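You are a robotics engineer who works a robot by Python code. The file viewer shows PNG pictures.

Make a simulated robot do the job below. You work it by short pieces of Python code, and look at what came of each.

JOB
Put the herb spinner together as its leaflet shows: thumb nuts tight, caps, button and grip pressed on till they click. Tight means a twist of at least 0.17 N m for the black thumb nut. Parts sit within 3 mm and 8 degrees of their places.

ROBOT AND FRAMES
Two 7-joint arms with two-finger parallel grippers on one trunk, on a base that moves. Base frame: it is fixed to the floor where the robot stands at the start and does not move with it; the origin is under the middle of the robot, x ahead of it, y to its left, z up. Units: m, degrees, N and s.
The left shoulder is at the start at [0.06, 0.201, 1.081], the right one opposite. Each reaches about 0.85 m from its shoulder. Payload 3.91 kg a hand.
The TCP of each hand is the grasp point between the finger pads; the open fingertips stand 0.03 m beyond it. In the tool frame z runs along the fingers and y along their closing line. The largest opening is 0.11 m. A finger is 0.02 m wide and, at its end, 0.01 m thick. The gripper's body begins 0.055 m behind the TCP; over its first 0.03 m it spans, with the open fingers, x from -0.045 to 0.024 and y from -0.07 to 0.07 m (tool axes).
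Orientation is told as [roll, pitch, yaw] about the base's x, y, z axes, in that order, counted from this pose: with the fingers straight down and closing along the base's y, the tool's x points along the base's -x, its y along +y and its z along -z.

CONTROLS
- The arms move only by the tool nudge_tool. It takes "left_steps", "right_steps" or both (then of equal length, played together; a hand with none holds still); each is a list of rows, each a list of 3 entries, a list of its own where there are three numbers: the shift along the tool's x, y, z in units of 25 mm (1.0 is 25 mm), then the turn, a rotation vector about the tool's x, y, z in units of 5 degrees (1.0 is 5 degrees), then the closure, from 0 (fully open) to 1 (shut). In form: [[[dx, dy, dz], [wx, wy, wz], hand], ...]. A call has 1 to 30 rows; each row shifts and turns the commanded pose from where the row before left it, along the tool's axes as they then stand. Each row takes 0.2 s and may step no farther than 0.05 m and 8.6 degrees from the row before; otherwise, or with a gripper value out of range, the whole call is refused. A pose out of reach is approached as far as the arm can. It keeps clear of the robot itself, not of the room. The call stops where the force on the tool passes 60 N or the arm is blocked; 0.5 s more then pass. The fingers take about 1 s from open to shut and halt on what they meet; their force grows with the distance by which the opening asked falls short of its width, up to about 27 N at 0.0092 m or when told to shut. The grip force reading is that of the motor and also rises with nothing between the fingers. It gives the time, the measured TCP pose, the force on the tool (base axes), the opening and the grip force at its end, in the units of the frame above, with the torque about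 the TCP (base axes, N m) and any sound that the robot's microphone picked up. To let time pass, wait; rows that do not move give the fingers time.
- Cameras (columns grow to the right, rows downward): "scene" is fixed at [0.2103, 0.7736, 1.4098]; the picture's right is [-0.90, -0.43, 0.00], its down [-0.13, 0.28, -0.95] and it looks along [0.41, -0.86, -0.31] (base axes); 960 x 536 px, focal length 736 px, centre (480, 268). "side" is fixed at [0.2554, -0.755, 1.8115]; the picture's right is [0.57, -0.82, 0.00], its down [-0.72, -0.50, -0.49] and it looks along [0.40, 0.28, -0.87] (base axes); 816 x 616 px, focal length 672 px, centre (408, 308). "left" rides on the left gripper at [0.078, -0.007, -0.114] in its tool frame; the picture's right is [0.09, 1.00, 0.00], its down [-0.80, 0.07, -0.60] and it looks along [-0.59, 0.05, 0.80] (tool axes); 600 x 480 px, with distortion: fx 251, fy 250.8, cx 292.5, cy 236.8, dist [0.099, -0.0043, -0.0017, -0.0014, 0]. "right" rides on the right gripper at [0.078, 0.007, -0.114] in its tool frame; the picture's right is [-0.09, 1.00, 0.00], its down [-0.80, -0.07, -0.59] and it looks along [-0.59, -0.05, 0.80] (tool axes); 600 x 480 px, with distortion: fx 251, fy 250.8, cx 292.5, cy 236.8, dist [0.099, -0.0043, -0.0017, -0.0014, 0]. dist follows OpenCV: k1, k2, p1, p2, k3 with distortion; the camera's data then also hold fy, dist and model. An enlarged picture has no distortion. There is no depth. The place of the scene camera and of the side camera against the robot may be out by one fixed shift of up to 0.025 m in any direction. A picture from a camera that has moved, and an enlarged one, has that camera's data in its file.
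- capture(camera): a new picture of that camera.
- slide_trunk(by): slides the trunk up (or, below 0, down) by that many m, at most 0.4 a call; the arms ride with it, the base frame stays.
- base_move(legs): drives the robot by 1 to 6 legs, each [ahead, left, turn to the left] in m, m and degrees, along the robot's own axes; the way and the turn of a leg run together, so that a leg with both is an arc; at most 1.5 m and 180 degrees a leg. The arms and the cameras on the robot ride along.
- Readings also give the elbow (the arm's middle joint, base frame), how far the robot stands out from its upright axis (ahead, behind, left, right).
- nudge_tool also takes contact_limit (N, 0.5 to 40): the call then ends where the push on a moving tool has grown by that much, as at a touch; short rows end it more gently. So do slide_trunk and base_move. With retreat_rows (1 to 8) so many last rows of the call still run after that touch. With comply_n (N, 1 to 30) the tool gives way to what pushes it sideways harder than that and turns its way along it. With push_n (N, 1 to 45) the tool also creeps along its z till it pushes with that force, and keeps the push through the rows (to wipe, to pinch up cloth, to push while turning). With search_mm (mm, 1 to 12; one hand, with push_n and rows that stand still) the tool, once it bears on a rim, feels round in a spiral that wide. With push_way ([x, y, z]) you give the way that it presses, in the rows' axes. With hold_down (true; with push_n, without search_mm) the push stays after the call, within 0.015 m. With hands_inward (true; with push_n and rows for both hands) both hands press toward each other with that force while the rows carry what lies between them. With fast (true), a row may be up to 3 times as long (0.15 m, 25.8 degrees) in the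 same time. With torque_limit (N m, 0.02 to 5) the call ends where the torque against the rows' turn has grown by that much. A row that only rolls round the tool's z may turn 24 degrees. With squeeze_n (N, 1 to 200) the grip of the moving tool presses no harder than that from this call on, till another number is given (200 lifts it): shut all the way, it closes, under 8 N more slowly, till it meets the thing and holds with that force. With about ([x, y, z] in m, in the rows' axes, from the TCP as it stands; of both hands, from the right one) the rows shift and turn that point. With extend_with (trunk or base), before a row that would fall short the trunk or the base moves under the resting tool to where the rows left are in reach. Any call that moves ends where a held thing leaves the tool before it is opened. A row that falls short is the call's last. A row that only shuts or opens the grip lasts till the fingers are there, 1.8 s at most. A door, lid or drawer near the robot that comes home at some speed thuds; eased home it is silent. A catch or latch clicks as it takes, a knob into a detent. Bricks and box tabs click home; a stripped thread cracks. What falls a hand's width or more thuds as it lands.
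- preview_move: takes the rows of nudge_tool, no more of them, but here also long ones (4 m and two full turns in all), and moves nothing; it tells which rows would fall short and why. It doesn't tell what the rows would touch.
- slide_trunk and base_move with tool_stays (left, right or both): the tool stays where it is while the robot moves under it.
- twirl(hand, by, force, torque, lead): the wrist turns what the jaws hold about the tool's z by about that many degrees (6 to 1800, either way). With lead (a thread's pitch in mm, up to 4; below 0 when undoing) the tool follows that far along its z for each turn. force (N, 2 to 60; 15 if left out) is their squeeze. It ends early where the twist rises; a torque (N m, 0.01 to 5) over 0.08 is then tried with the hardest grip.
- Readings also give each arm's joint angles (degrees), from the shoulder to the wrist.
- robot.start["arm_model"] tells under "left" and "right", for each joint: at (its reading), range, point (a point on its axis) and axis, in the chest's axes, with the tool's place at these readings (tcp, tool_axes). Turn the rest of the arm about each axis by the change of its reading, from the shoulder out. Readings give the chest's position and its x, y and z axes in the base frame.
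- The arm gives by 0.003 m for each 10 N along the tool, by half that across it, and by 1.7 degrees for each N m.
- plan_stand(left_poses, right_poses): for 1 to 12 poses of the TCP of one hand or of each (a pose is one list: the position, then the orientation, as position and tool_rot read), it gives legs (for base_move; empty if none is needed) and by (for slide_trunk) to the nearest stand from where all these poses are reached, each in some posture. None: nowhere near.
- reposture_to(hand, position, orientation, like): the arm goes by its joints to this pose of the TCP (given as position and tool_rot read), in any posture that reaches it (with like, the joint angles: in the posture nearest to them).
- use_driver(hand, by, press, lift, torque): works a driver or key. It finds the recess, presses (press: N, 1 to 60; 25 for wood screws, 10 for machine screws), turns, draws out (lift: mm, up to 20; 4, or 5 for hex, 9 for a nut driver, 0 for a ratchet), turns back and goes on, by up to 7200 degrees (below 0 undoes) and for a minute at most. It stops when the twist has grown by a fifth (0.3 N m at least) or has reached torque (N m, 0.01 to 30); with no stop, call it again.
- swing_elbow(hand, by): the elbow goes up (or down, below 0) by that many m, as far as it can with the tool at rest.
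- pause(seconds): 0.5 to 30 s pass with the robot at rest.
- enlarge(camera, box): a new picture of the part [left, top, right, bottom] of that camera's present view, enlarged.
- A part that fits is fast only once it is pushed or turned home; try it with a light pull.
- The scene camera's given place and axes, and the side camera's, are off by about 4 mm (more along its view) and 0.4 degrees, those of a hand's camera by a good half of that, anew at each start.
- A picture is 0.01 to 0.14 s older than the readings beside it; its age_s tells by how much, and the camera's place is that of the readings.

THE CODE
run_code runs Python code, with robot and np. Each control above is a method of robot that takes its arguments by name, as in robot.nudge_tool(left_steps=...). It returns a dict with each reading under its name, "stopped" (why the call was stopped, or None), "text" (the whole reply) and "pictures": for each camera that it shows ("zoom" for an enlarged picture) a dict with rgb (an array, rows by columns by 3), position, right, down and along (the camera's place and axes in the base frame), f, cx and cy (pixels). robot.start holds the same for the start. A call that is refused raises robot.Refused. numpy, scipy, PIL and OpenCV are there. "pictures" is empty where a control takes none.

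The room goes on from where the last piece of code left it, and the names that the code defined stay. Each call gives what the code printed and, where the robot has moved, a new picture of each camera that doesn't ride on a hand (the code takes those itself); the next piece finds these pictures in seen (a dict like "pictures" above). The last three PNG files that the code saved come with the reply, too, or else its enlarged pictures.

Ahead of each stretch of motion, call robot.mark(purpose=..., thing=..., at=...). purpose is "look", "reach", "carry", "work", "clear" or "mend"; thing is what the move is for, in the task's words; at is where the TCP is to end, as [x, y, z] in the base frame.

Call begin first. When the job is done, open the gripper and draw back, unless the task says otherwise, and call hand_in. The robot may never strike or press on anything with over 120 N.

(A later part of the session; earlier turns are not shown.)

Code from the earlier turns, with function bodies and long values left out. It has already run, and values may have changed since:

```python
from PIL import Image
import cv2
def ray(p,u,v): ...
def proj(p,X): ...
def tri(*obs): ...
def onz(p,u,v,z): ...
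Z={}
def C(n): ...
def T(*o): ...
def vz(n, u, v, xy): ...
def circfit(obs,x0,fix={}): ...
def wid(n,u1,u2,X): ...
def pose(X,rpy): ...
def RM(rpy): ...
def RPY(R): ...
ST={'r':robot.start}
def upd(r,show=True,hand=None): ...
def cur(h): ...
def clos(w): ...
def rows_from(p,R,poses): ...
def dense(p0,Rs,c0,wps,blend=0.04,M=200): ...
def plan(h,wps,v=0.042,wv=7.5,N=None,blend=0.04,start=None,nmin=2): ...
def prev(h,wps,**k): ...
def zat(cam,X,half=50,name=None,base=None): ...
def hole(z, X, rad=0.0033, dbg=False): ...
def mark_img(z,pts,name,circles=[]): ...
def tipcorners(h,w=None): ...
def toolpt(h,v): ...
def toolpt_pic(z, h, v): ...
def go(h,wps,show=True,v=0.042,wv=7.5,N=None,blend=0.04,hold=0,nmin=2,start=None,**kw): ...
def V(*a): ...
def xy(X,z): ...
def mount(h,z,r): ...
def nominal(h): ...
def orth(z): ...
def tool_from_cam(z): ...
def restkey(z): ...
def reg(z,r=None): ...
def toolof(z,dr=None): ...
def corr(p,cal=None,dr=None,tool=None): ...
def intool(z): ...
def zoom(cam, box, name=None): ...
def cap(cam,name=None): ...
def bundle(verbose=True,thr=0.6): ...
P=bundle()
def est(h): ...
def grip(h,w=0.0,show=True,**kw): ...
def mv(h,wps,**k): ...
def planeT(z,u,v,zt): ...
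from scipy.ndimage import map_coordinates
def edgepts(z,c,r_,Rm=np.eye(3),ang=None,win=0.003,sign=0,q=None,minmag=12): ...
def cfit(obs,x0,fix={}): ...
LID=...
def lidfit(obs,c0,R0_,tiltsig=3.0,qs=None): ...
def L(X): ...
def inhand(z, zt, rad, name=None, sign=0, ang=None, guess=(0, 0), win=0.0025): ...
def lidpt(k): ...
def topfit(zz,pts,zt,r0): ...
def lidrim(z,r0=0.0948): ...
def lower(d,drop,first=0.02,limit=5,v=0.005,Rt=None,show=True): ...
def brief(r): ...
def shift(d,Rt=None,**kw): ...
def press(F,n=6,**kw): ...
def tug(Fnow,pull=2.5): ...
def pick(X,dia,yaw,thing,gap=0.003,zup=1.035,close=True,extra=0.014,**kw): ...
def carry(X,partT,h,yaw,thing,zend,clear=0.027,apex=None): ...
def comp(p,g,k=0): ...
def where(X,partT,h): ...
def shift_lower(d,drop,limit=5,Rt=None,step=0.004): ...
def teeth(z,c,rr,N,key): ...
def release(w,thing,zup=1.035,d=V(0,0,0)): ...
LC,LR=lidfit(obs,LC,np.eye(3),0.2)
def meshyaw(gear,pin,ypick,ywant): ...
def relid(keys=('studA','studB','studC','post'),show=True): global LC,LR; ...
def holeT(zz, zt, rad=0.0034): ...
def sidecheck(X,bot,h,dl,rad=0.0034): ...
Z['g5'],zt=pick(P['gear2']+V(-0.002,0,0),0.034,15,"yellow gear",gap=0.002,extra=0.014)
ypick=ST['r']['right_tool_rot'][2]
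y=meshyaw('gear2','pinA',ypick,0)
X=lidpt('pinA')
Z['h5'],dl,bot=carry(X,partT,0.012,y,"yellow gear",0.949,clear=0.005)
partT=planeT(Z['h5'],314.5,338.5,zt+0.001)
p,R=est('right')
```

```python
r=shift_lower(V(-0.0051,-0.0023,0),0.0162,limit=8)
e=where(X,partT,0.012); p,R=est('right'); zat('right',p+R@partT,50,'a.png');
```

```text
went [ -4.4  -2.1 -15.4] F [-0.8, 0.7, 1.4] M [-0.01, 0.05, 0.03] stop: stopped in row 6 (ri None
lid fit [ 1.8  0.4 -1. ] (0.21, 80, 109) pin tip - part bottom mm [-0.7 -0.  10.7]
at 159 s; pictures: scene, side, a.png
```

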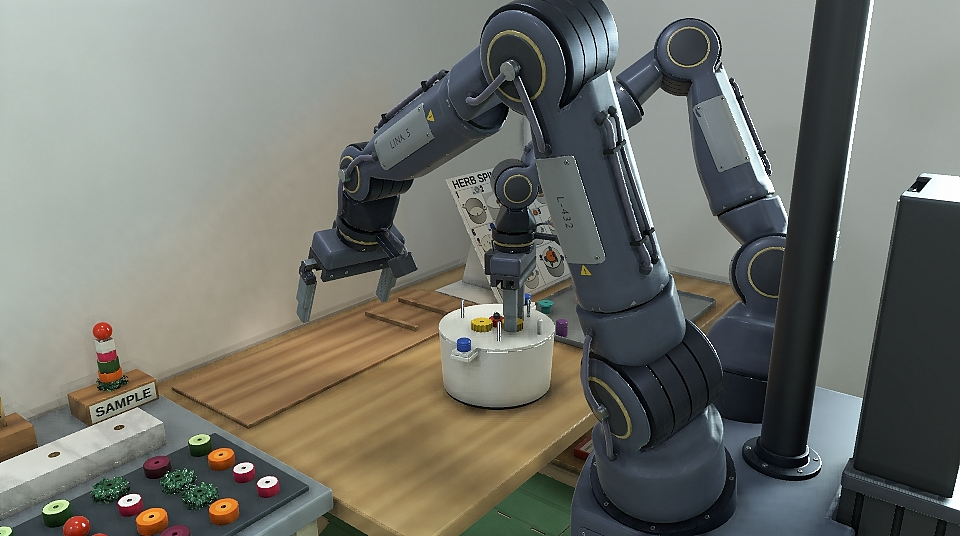

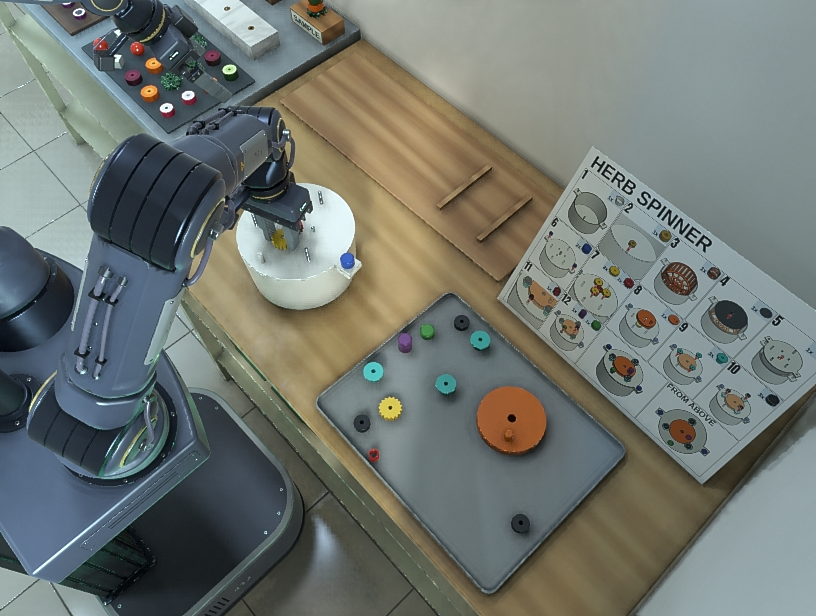

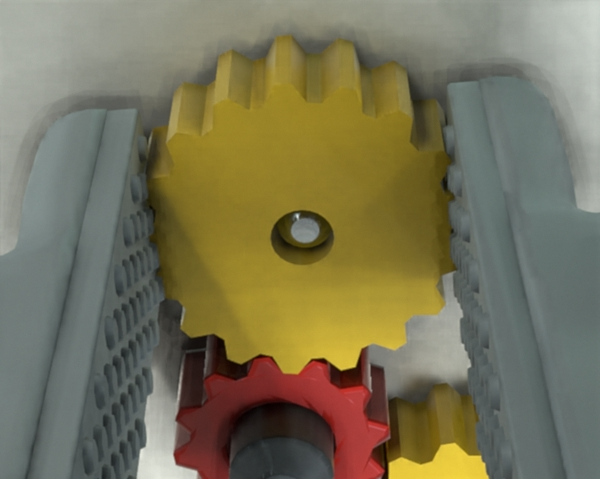

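```python
release(0.039,"yellow gear")
Z['g6'],zt=pick(P['gear1'],0.034,-8,"yellow gear",gap=0.002,extra=0.014)
ypick=ST['r']['right_tool_rot'][2]; relid(); y=meshyaw('gear1','pinC',ypick,-56); print(y)
Image.fromarray(Z['g6']['rgb']).save('a.png')
```

```text
at [ 0.5431 -0.5127  0.8758] off mm [-0.7 -0.5 -1.3] None F [0.2, -0.9, -0.6] yaw -7.5 q7 -11.4
width 0.0313 gf 27.1 F [-0.1, -1.0, 2.6]
zt 0.019096819918823282
lid [ 0.6769 -0.2359  0.9488] -2.14 n 3 res 0.16
-57.08958484045205
at 163 s; pictures: scene, side, a.png
```

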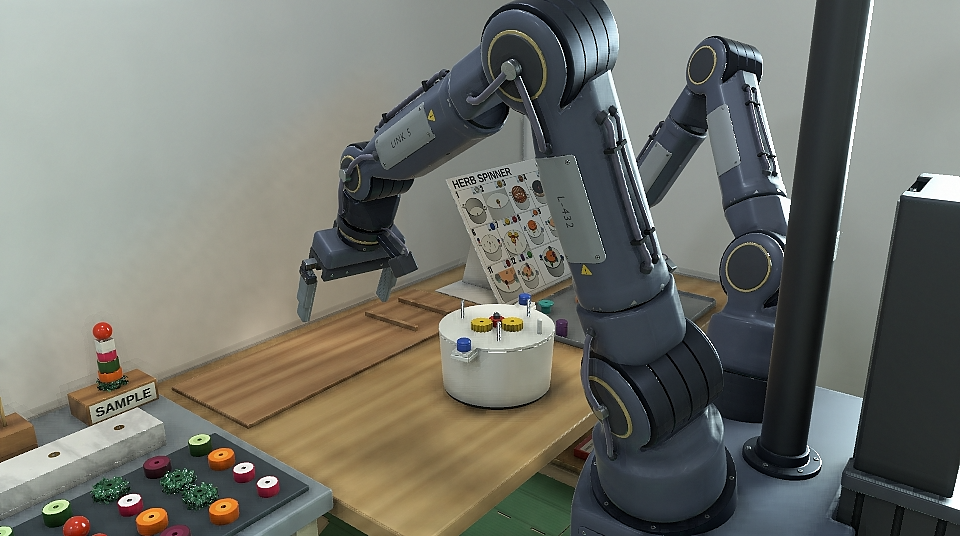

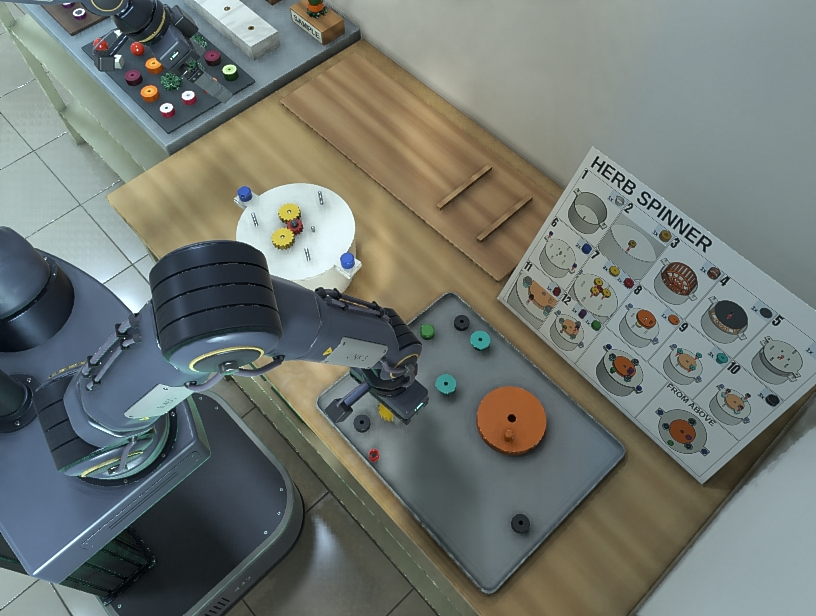

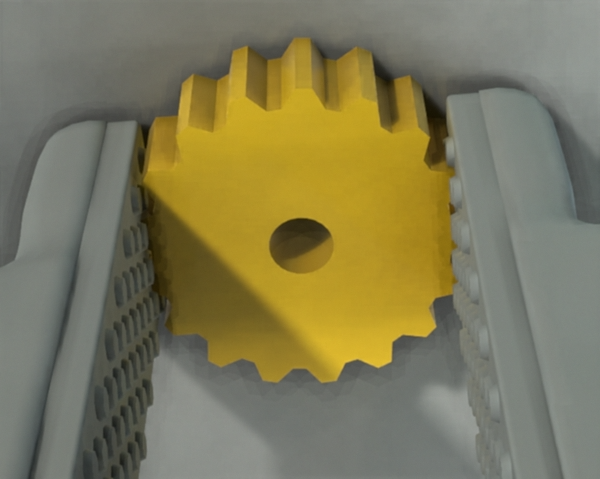

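```python
f=cfit([(intool(Z['g6']),[(304,88),(361,100),(413,132),(243,99),(188,127),(215,367),(272,382),(332,382),(386,366),(428,336)])],[0,0,zt,0.0175],{'r':0.0175}); print(f)
zt=(zt+0.0008+f[0][2])/2; partT=planeT(Z['g6'],301.5,245.5,zt); print(partT)
X=lidpt('pinC'); Z['h6'],dl,bot=carry(X,partT,0.012,y,"yellow gear",0.949,clear=0.005)
e=X+dl-bot; e2=sidecheck(X,bot,0.012,dl)
Z['c25']=zoom('scene',[455,285,545,340]); p,R=est('right'); mark_img(Z['c25'],[X,p+R@partT-dl],'b.png',[(p+R@partT-dl,0.0175)])
```

```text
(array([-0.0005, -0.0001,  0.0182,  0.0175]), 0.08, 10, 10)
[-0.0007  0.0001  0.019 ]
None w 0.0309 rot [-0.1, -0.3, -56.9] q7 76.2 lid fit [ 0.5 -0.8 -1.4] (0.07, 102, 106)
pin-part mm [ 1.  -4.6 -4.4]
side cam: hole not seen (423.3885304659498, 295.09128876422005, np.float64(4.736105807324263))
at 166 s; pictures: scene, side, a.png, b.png
```

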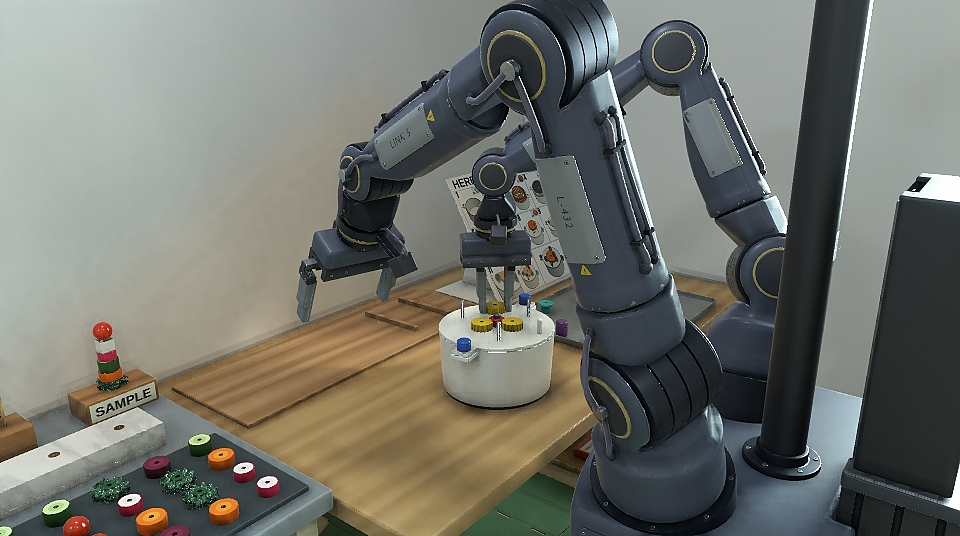

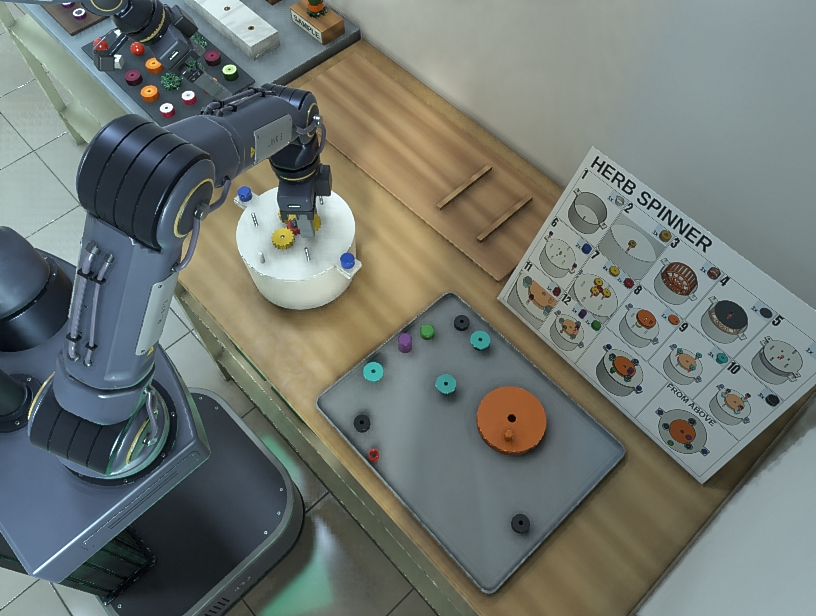

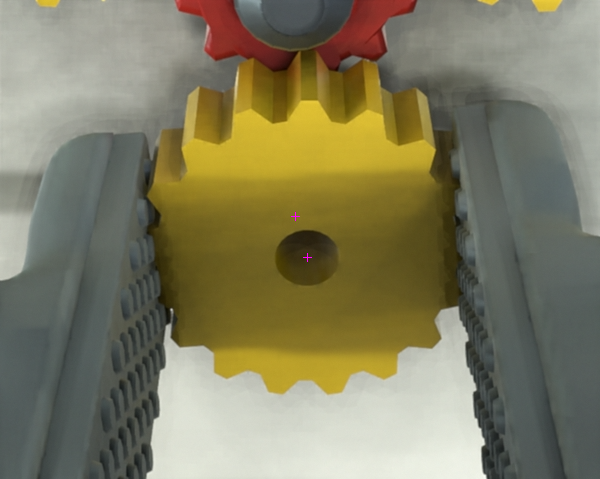

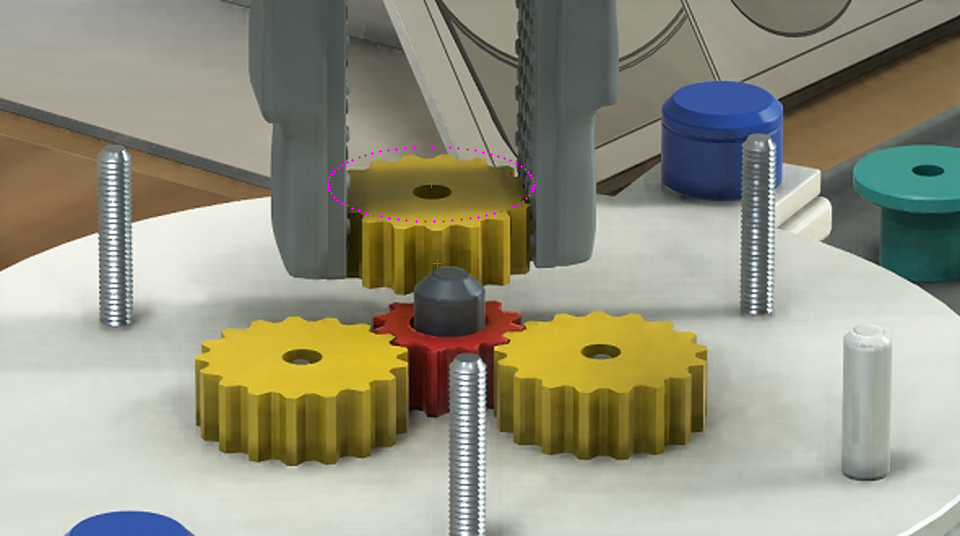

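```python
partT=planeT(Z['g6'],301.5,245.5,zt+0.001)
r=shift_lower(V(0.0007,-0.0041,0),0.0155,limit=8)
e=where(X,partT,0.012); p,R=est('right'); zat('right',p+R@partT,50,'a.png');
```

```text
went [  2.1  -3.8 -13.4] F [-2.1, 2.1, 5.0] M [0.1, 0.02, -0.01] stop:  None
lid fit [ 1.3 -0.1 -0.9] (0.08, 90, 104) pin tip - part bottom mm [-0.6  0.3 10.5]
at 168 s; pictures: scene, side, a.png
```

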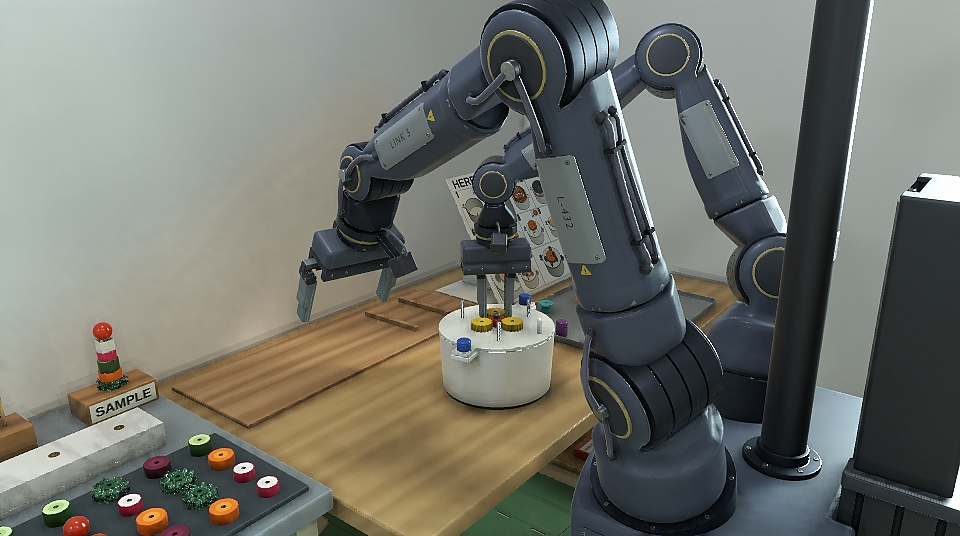

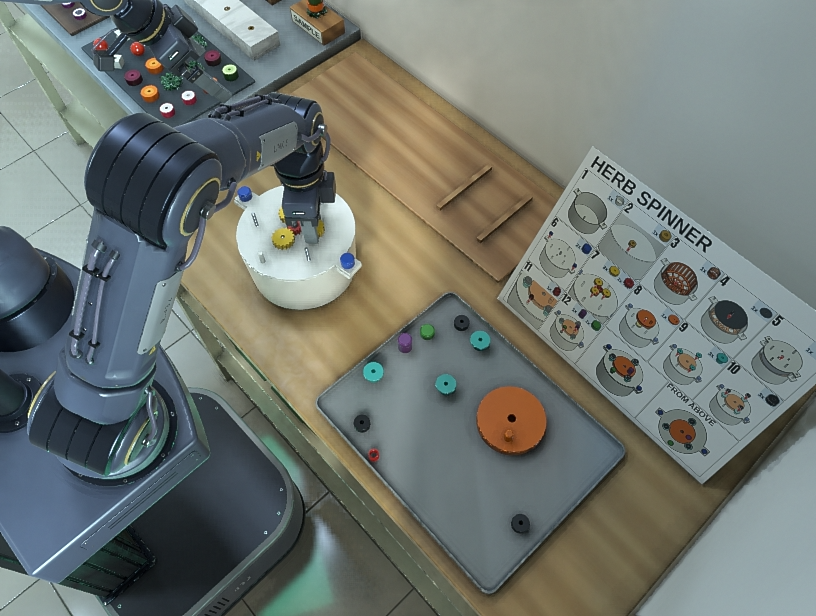

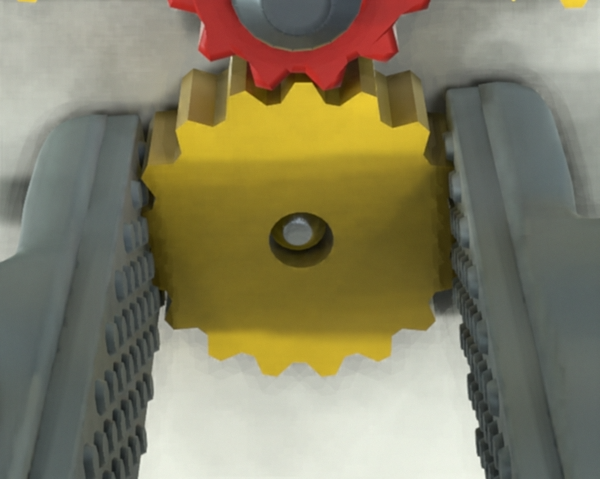

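```python
release(0.039,"yellow gear",d=V(-0.0003,0.0003,0.0015))
ycr=np.degrees(np.arctan2(*(P['crank']-P['crankpin'])[1::-1]))-90; print(ycr)
Z['g7'],zt=pick(P['crankpin'],0.012,ycr,"orange wheel",gap=0.0195,extra=0.016)
z=Z['g7f']=cap('right','b.png'); p,R=toolof(z)
e=edgepts(z,P['crank'],0.0522,win=0.005,minmag=10); f=cfit([(corr(z),e)],list(P['crank'])+[0.0522],{'r':0.0522}); print(f)
Z['g7h']=zat('right',P['crank'],60,'a.png',base=z); relid()
```

```text
-70.90405180760129
at [ 0.6017 -0.6837  0.8922] off mm [ 0.   0.1 -2.4] None F [-0.4, 1.4, 2.2] yaw -70.9 q7 24.9
width 0.0111 gf 26.8 F [1.1, -0.2, 2.8]
zt 0.010614286428307751
(array([ 0.6326, -0.6753,  0.8596,  0.0522]), 0.06, 95, 99)
lid [ 0.6771 -0.2359  0.9488] -2.36 n 4 res 0.05
at 173 s; pictures: scene, side, b.png, a.png
```

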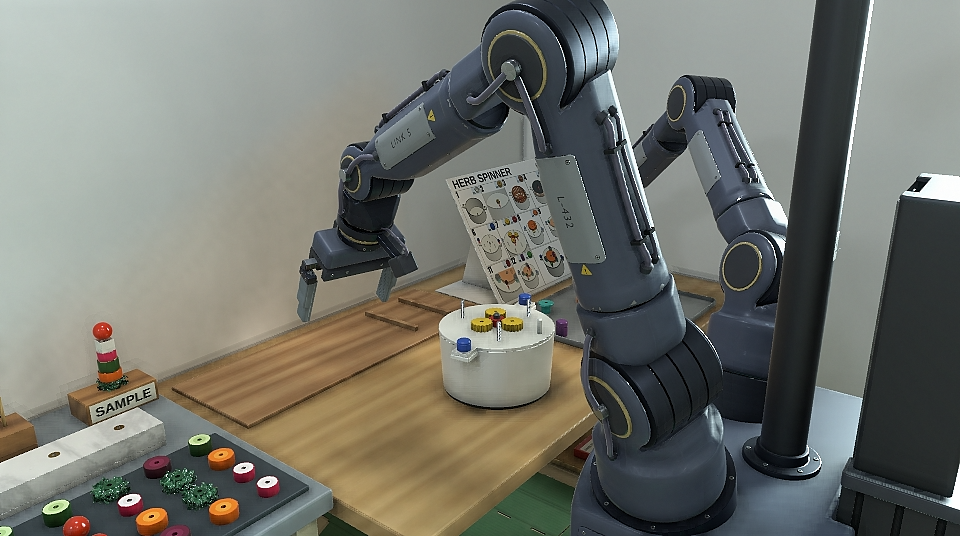

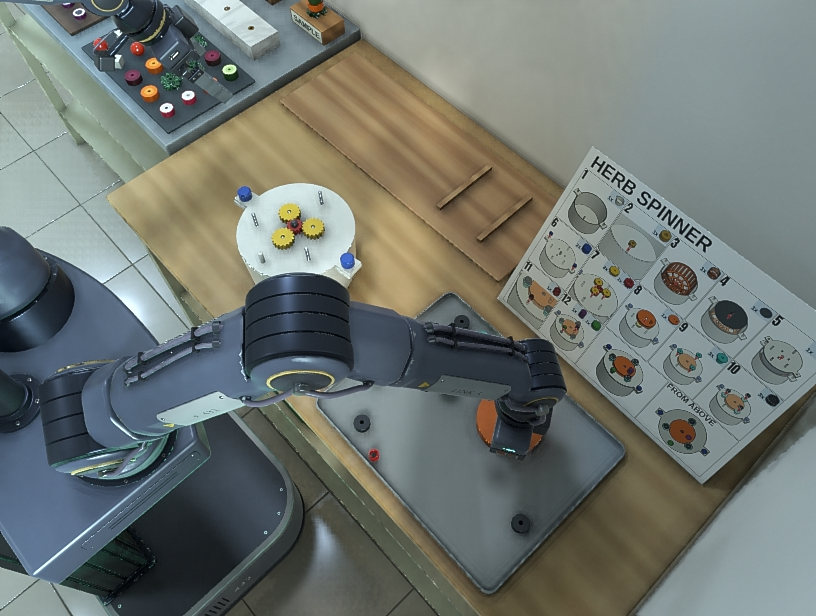

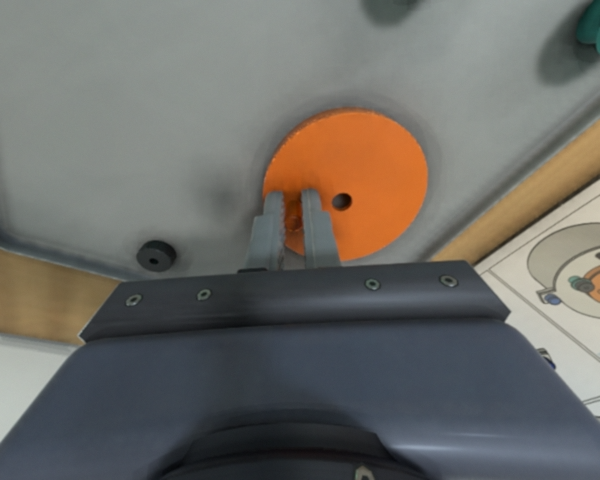

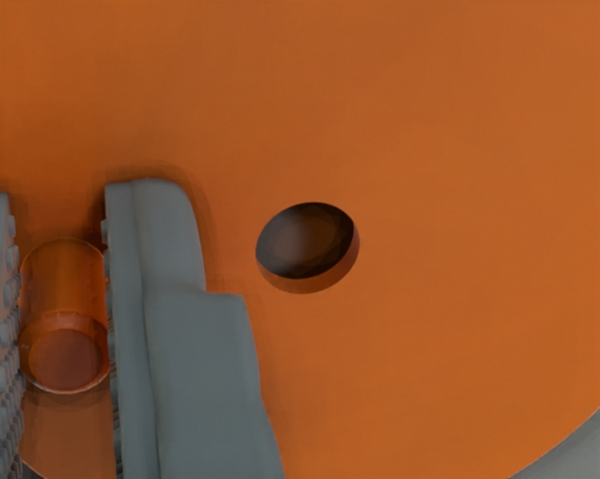

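```python
zt=0.0312; partT=planeT(Z['g7h'],308,248,zt); pinT=planeT(Z['g7h'],65,360,zt-0.0196); print(partT,pinT)
off=np.degrees(np.arctan2(partT[0]-pinT[0],partT[1]-pinT[1])); y=float(np.degrees(np.arctan2(LR[1,0],LR[0,0]))-off); print(off,y)
z=zoom('side',[225,175,385,305]); SH=xy(LC+V(0,0,0),0.970)
Z['h7'],dl,bot=carry(SH,partT,0.004,y,"orange wheel",0.962,clear=0.0105,apex=1.052)
Image.fromarray(z['rgb']).save('c.png'); Z['s26a']=z
Z['c26']=zoom('scene',[445,280,555,345]); p,R=est('right'); mark_img(Z['c26'],[SH,p+R@partT-dl],'b.png',[(p+R@partT-dl,0.0522)])
```

```text
[-0.0025  0.0319  0.0312] [-0.0041 -0.0001  0.0116]
2.8726468644088716 -5.231834651036957
None w 0.0111 rot [-0.1, -0.2, -5.4] q7 29.8 lid fit [ 1.5  0.3 -0.6] (0.1, 108, 132)
pin-part mm [-2.3 -3.  -8. ]
at 176 s; pictures: scene, side, a.png, c.png, b.png
```

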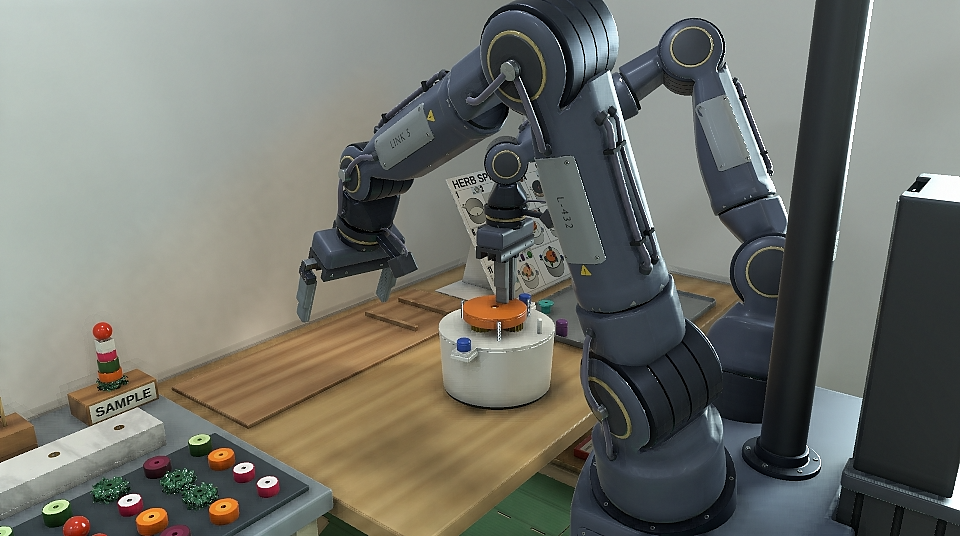

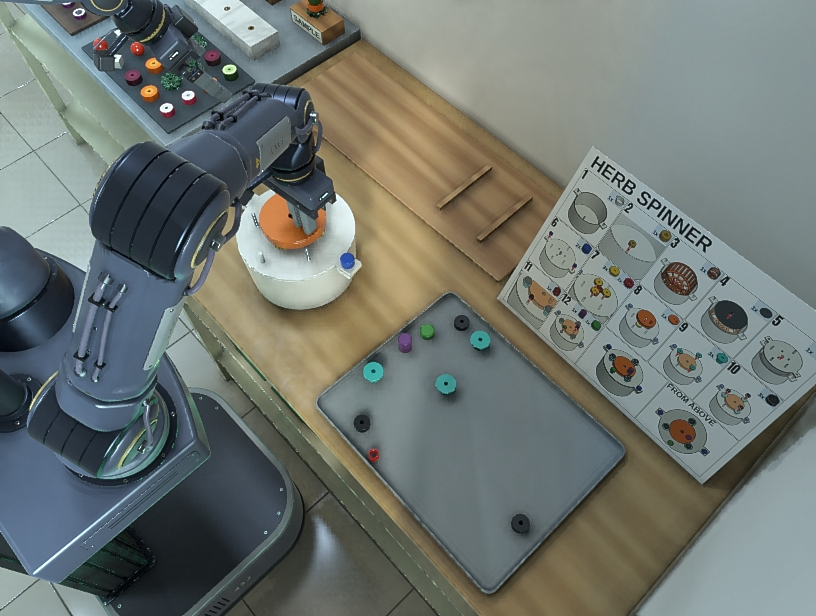

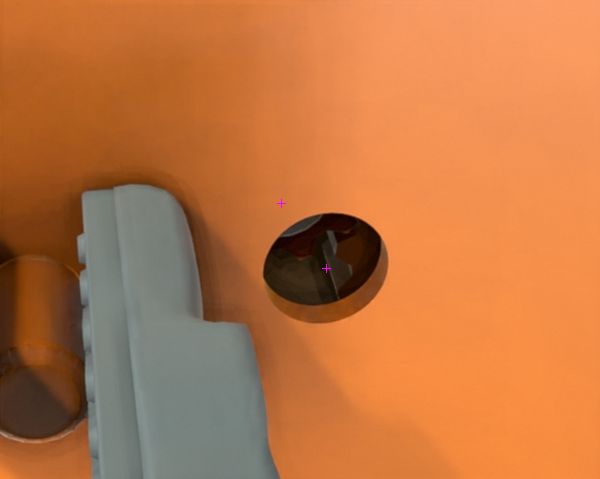

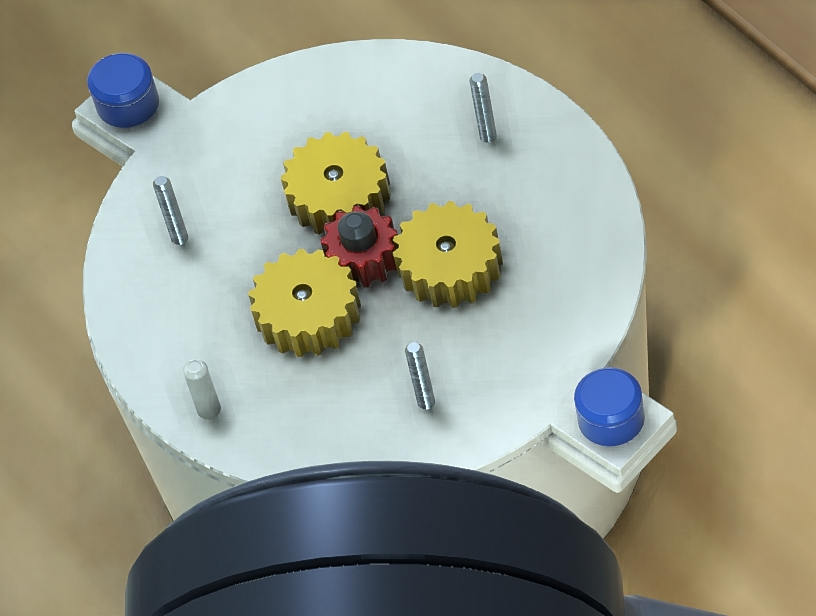

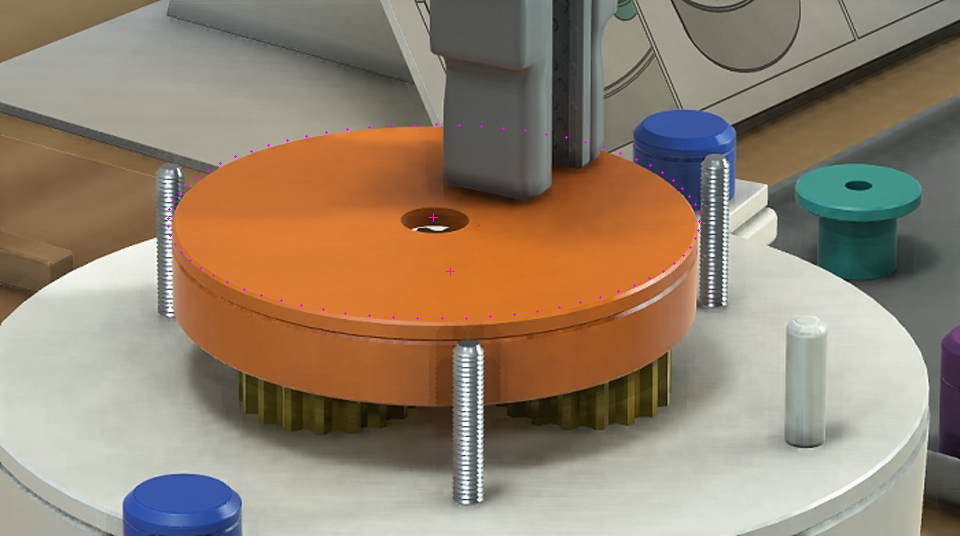

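```python
SH=onz(C('s26a'),356,220,0.9701); print(SH-LC)
e=SH+dl-bot+V(0.0003,0.0001,0); print(e)
r=shift_lower(e,0.0168,limit=8)
e=where(SH,partT,0.004); Z['c27']=zoom('scene',[445,285,555,350],'a.png')
```

```text
[-0.0001 -0.0001  0.0213]
[-0.0022 -0.003  -0.0079]
went [ -4.7  -4.8 -15.9] F [-0.3, 0.7, 2.1] M [0.1, 0.07, 0.04] stop:  None
lid fit [ 0.4 -0.2 -1.6] (0.09, 95, 108) pin tip - part bottom mm [1.1 1.1 6.9]
at 178 s; pictures: scene, side, a.png
```

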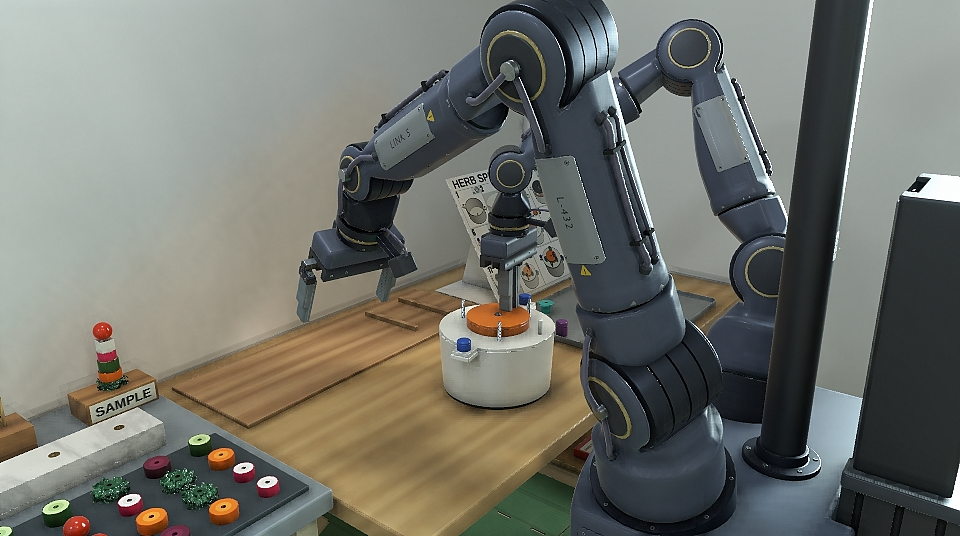

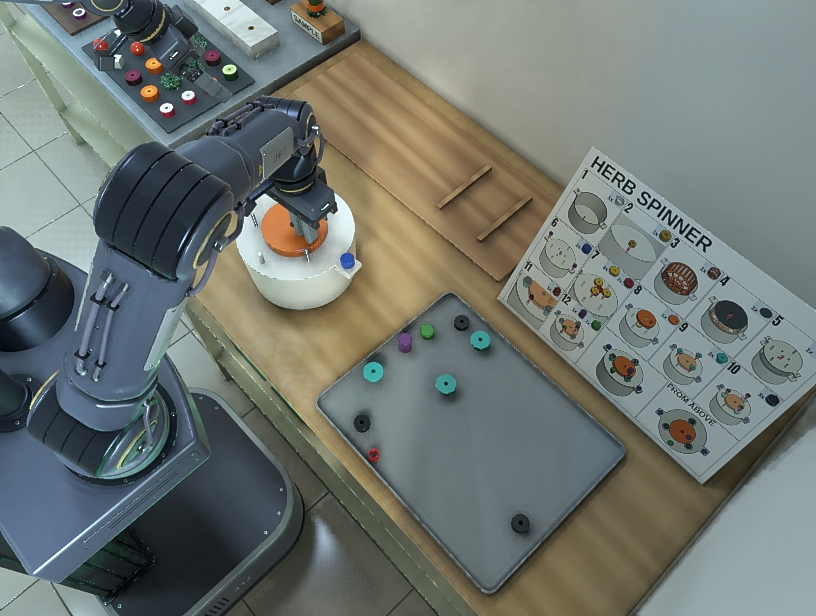

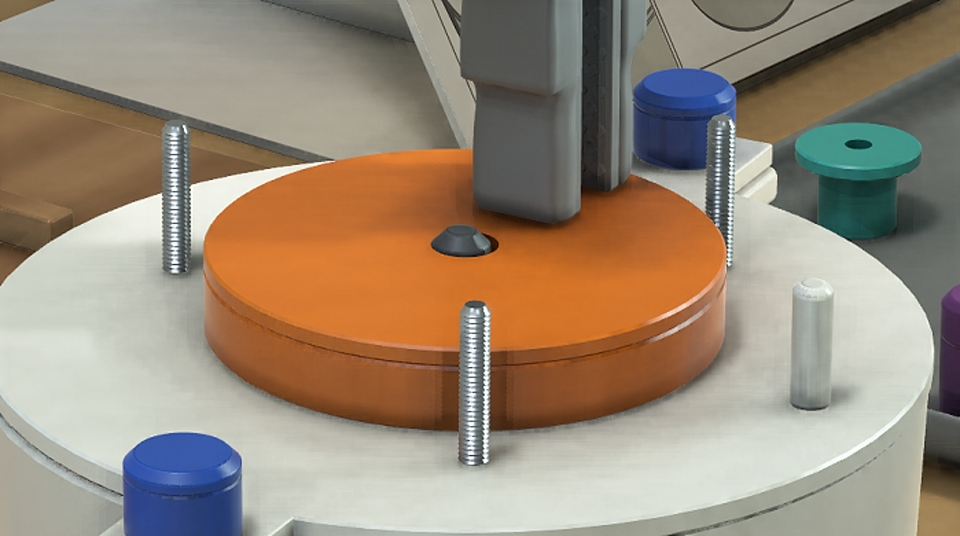

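```python
def ringfit(zz,zt,rad,xr=0.008,yr=0.0008,r2=None):
    q=intool(zz); im=cv2.GaussianBlur(zz['rgb'].astype(np.float32),(0,0),1.0); im=np.log(im+12)
    a=np.radians(np.arange(0,360,6.)); E=np.stack([np.cos(a),np.sin(a),0*a],1); best=(-1,None)
    def score(x,y,r_):
        c=V(x,y,zt); ui=proj(q,c+(r_-0.00025)*E); uo=proj(q,c+(r_+0.00025)*E)
        d=sum((map_coordinates(im[...,k],[uo[:,1],uo[:,0]],order=1)-map_coordinates(im[...,k],[ui[:,1],ui[:,0]],order=1))**2 for k in range(3))
        return np.mean(d**0.25)
    for x in np.arange(-xr,xr,0.0002):
        for y_ in np.arange(-yr,yr+1e-6,0.0004):
            s=score(x,y_,rad)
            if s>best[0]: best=(s,(x,y_,rad))
    x0,y0,_=best[1]
    for x in x0+np.arange(-3,4)*0.0001:
        for y_ in y0+np.arange(-3,4)*0.0001:
            for r_ in rad+np.arange(-2,3)*0.0001:
                s=score(x,y_,r_)
                if s>best[0]: best=(s,(x,y_,r_))
    print('ring',np.round(np.array(best[1])*1000,2),'score',round(best[0],2)); return V(best[1][0],best[1][1],zt)
print(ringfit(Z['g5'],0.0229,0.0034),ringfit(Z['g6'],0.020,0.0034))
def scenecheck(partT,rad,X,dl,name='b.png'):
    p,R=est('right'); c=p+R@partT-dl; z=zat('scene',c-V(0,0,0.012),35); mark_img(z,[X,c],name,[(c,rad)]); return z
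release(0.026,"orange wheel",d=V(0.0003,0.0003,0.001))
Z['g8'],zt=pick(P['teal2'],0.032,-4,"teal bush",gap=0.0135,extra=0.016)
zt+=0.001; partT=ringfit(Z['g8'],zt,0.0034); relid()
assert abs(ST['r']['right_grip_width']-0.031)<0.002
OFF=V(0.001,-0.0015,-0.001)
X=lidpt('studB'); Z['h8'],dl,bot=carry(X,partT,0.022,-2.4,"teal bush",0.949,clear=0.005)
Z['c28']=scenecheck(partT,0.016,X,dl)
```

```text
ring [-3.5 -0.1  3.3] score 1.21
ring [-1.3  0.   3.3] score 0.87
[-0.0035 -0.0001  0.0229] [-0.0013  0.      0.02  ]
at [ 0.6225 -0.5612  0.8926] off mm [1.4 1.3 4. ] None F [-0.7, 0.2, 0.7] yaw -4.0 q7 -16.8
width 0.0311 gf 27.0 F [-0.3, 0.7, 0.4]
zt 0.0261421840697027
ring [-0.7 -0.1  3.4] score 0.92
lid [ 0.676  -0.2359  0.9488] -2.31 n 2 res 0.0
None w 0.0311 rot [0.0, 0.0, -2.1] q7 24.8 lid fit [ 1.6 -0.7 -1. ] (0.07, 66, 79)
pin-part mm [ 1.5  2.9 -0.8]
at 187 s; pictures: scene, side, a.png, b.png
```

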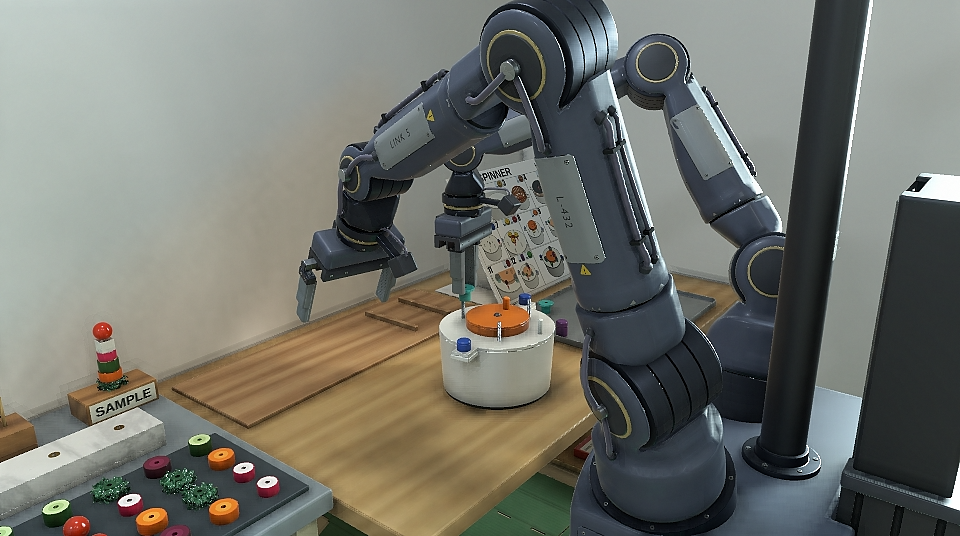

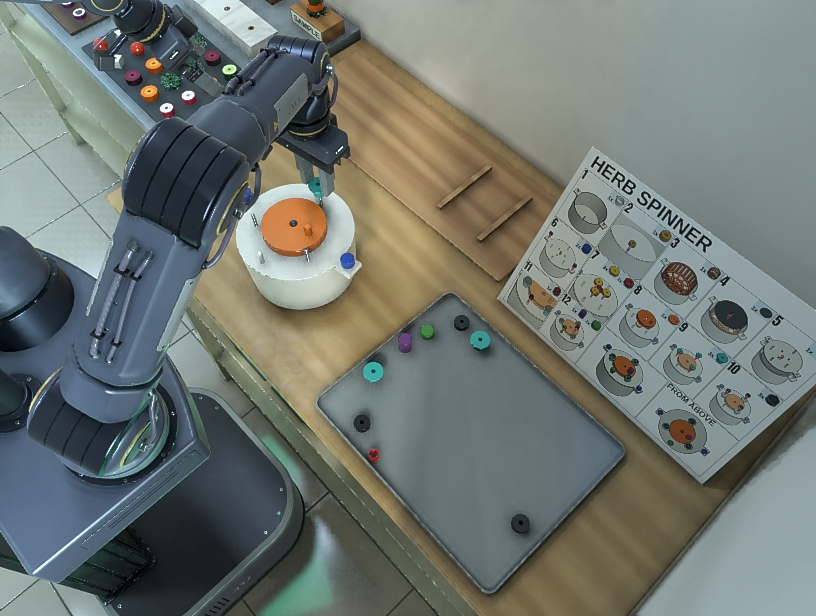

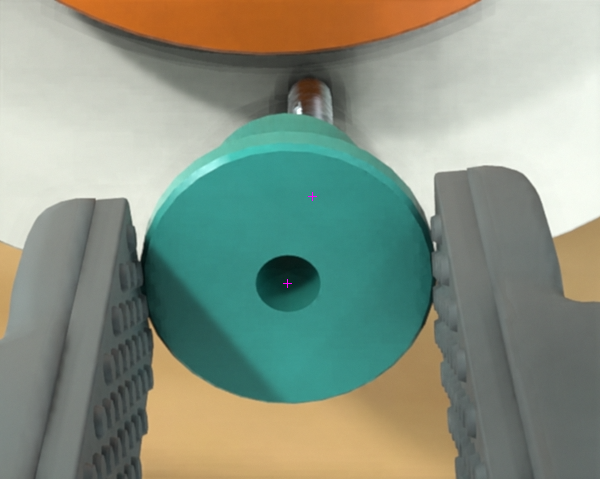

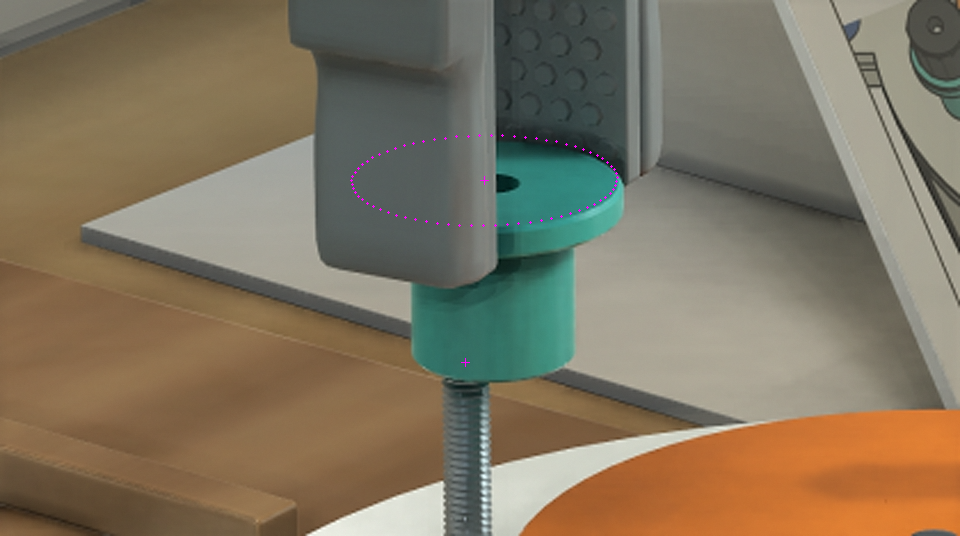

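```python
r=shift_lower(V(0.0021,0.0027,0),0.0335,limit=7,step=0.005)
e=where(X,partT,0.022); scenecheck(partT,0.016,X,dl,'a.png');
```

```text
went [  2.6   3.4 -31.7] F [0.6, -0.5, 1.7] M [-0.05, 0.0, -0.01] stop:  None
lid fit [ 2.3  0.5 -0.1] (0.08, 69, 81) pin tip - part bottom mm [-0.4  0.7 31.8]
at 189 s; pictures: scene, side, a.png
```

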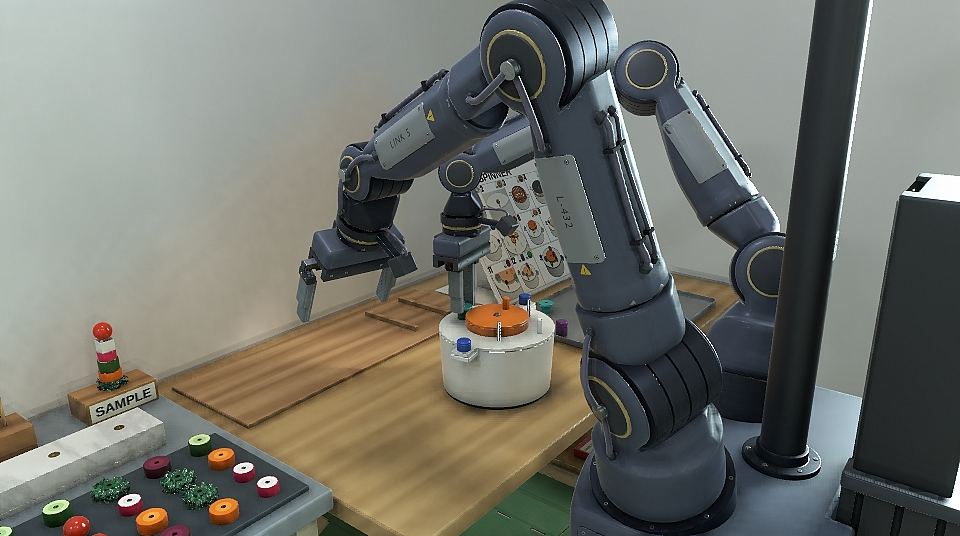

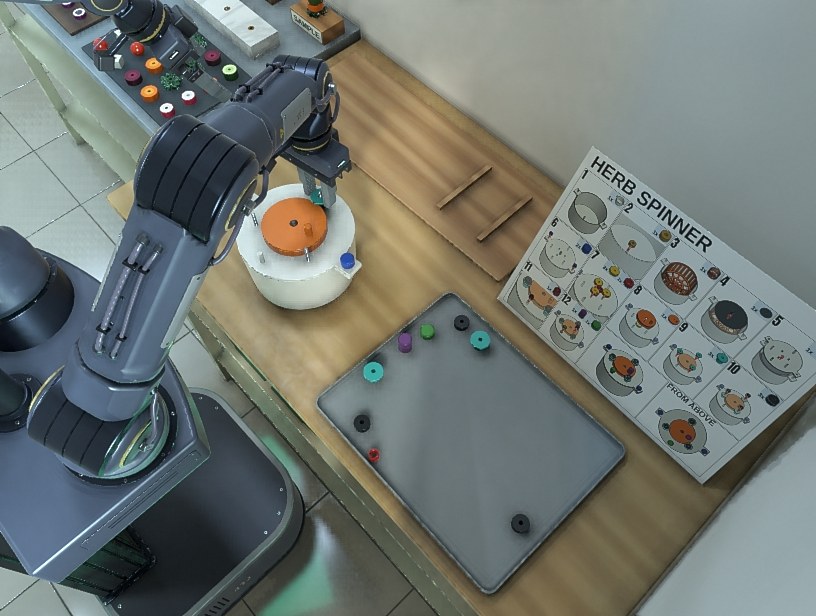

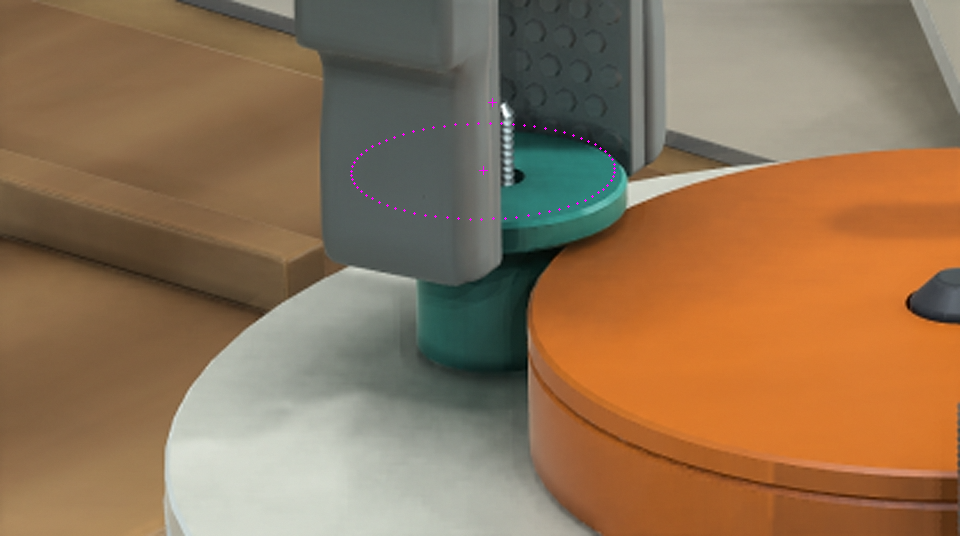

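```python
release(0.040,"teal bush")
Z['g9'],zt=pick(P['teal3'],0.032,55,"teal bush",gap=0.013,extra=0.016)
zt+=0.001; partT=ringfit(Z['g9'],zt,0.0034); relid()
assert abs(ST['r']['right_grip_width']-0.031)<0.002
OFF=V(0.001,-0.0005,0.0)
X=lidpt('studC'); Z['h9'],dl,bot=carry(X,partT,0.022,57.6,"teal bush",0.949,clear=0.005)
Z['c29']=scenecheck(partT,0.016,X,dl); e2=sidecheck(X,bot,0.022,dl)
```

```text
at [ 0.7148 -0.5655  0.8851] off mm [-0.6  0.9 -3. ] None F [0.2, 0.1, 0.1] yaw 55.0 q7 -67.4
width 0.0295 gf 27.1 F [-0.6, 1.0, 0.7]
zt 0.018277012350721766
ring [-0.5 -0.1  3.4] score 1.22
lid [ 0.6765 -0.2358  0.9488] -2.55 n 2 res 0.04
None w 0.0295 rot [-0.3, 0.2, 57.4] q7 -31.0 lid fit [ 1.6 -0.3 -0.8] (0.15, 80, 102)
pin-part mm [ 1.5  1.7 -6.5]
side cam: pin-part mm [1.8 2. ]
at 198 s; pictures: scene, side, a.png, b.png
```

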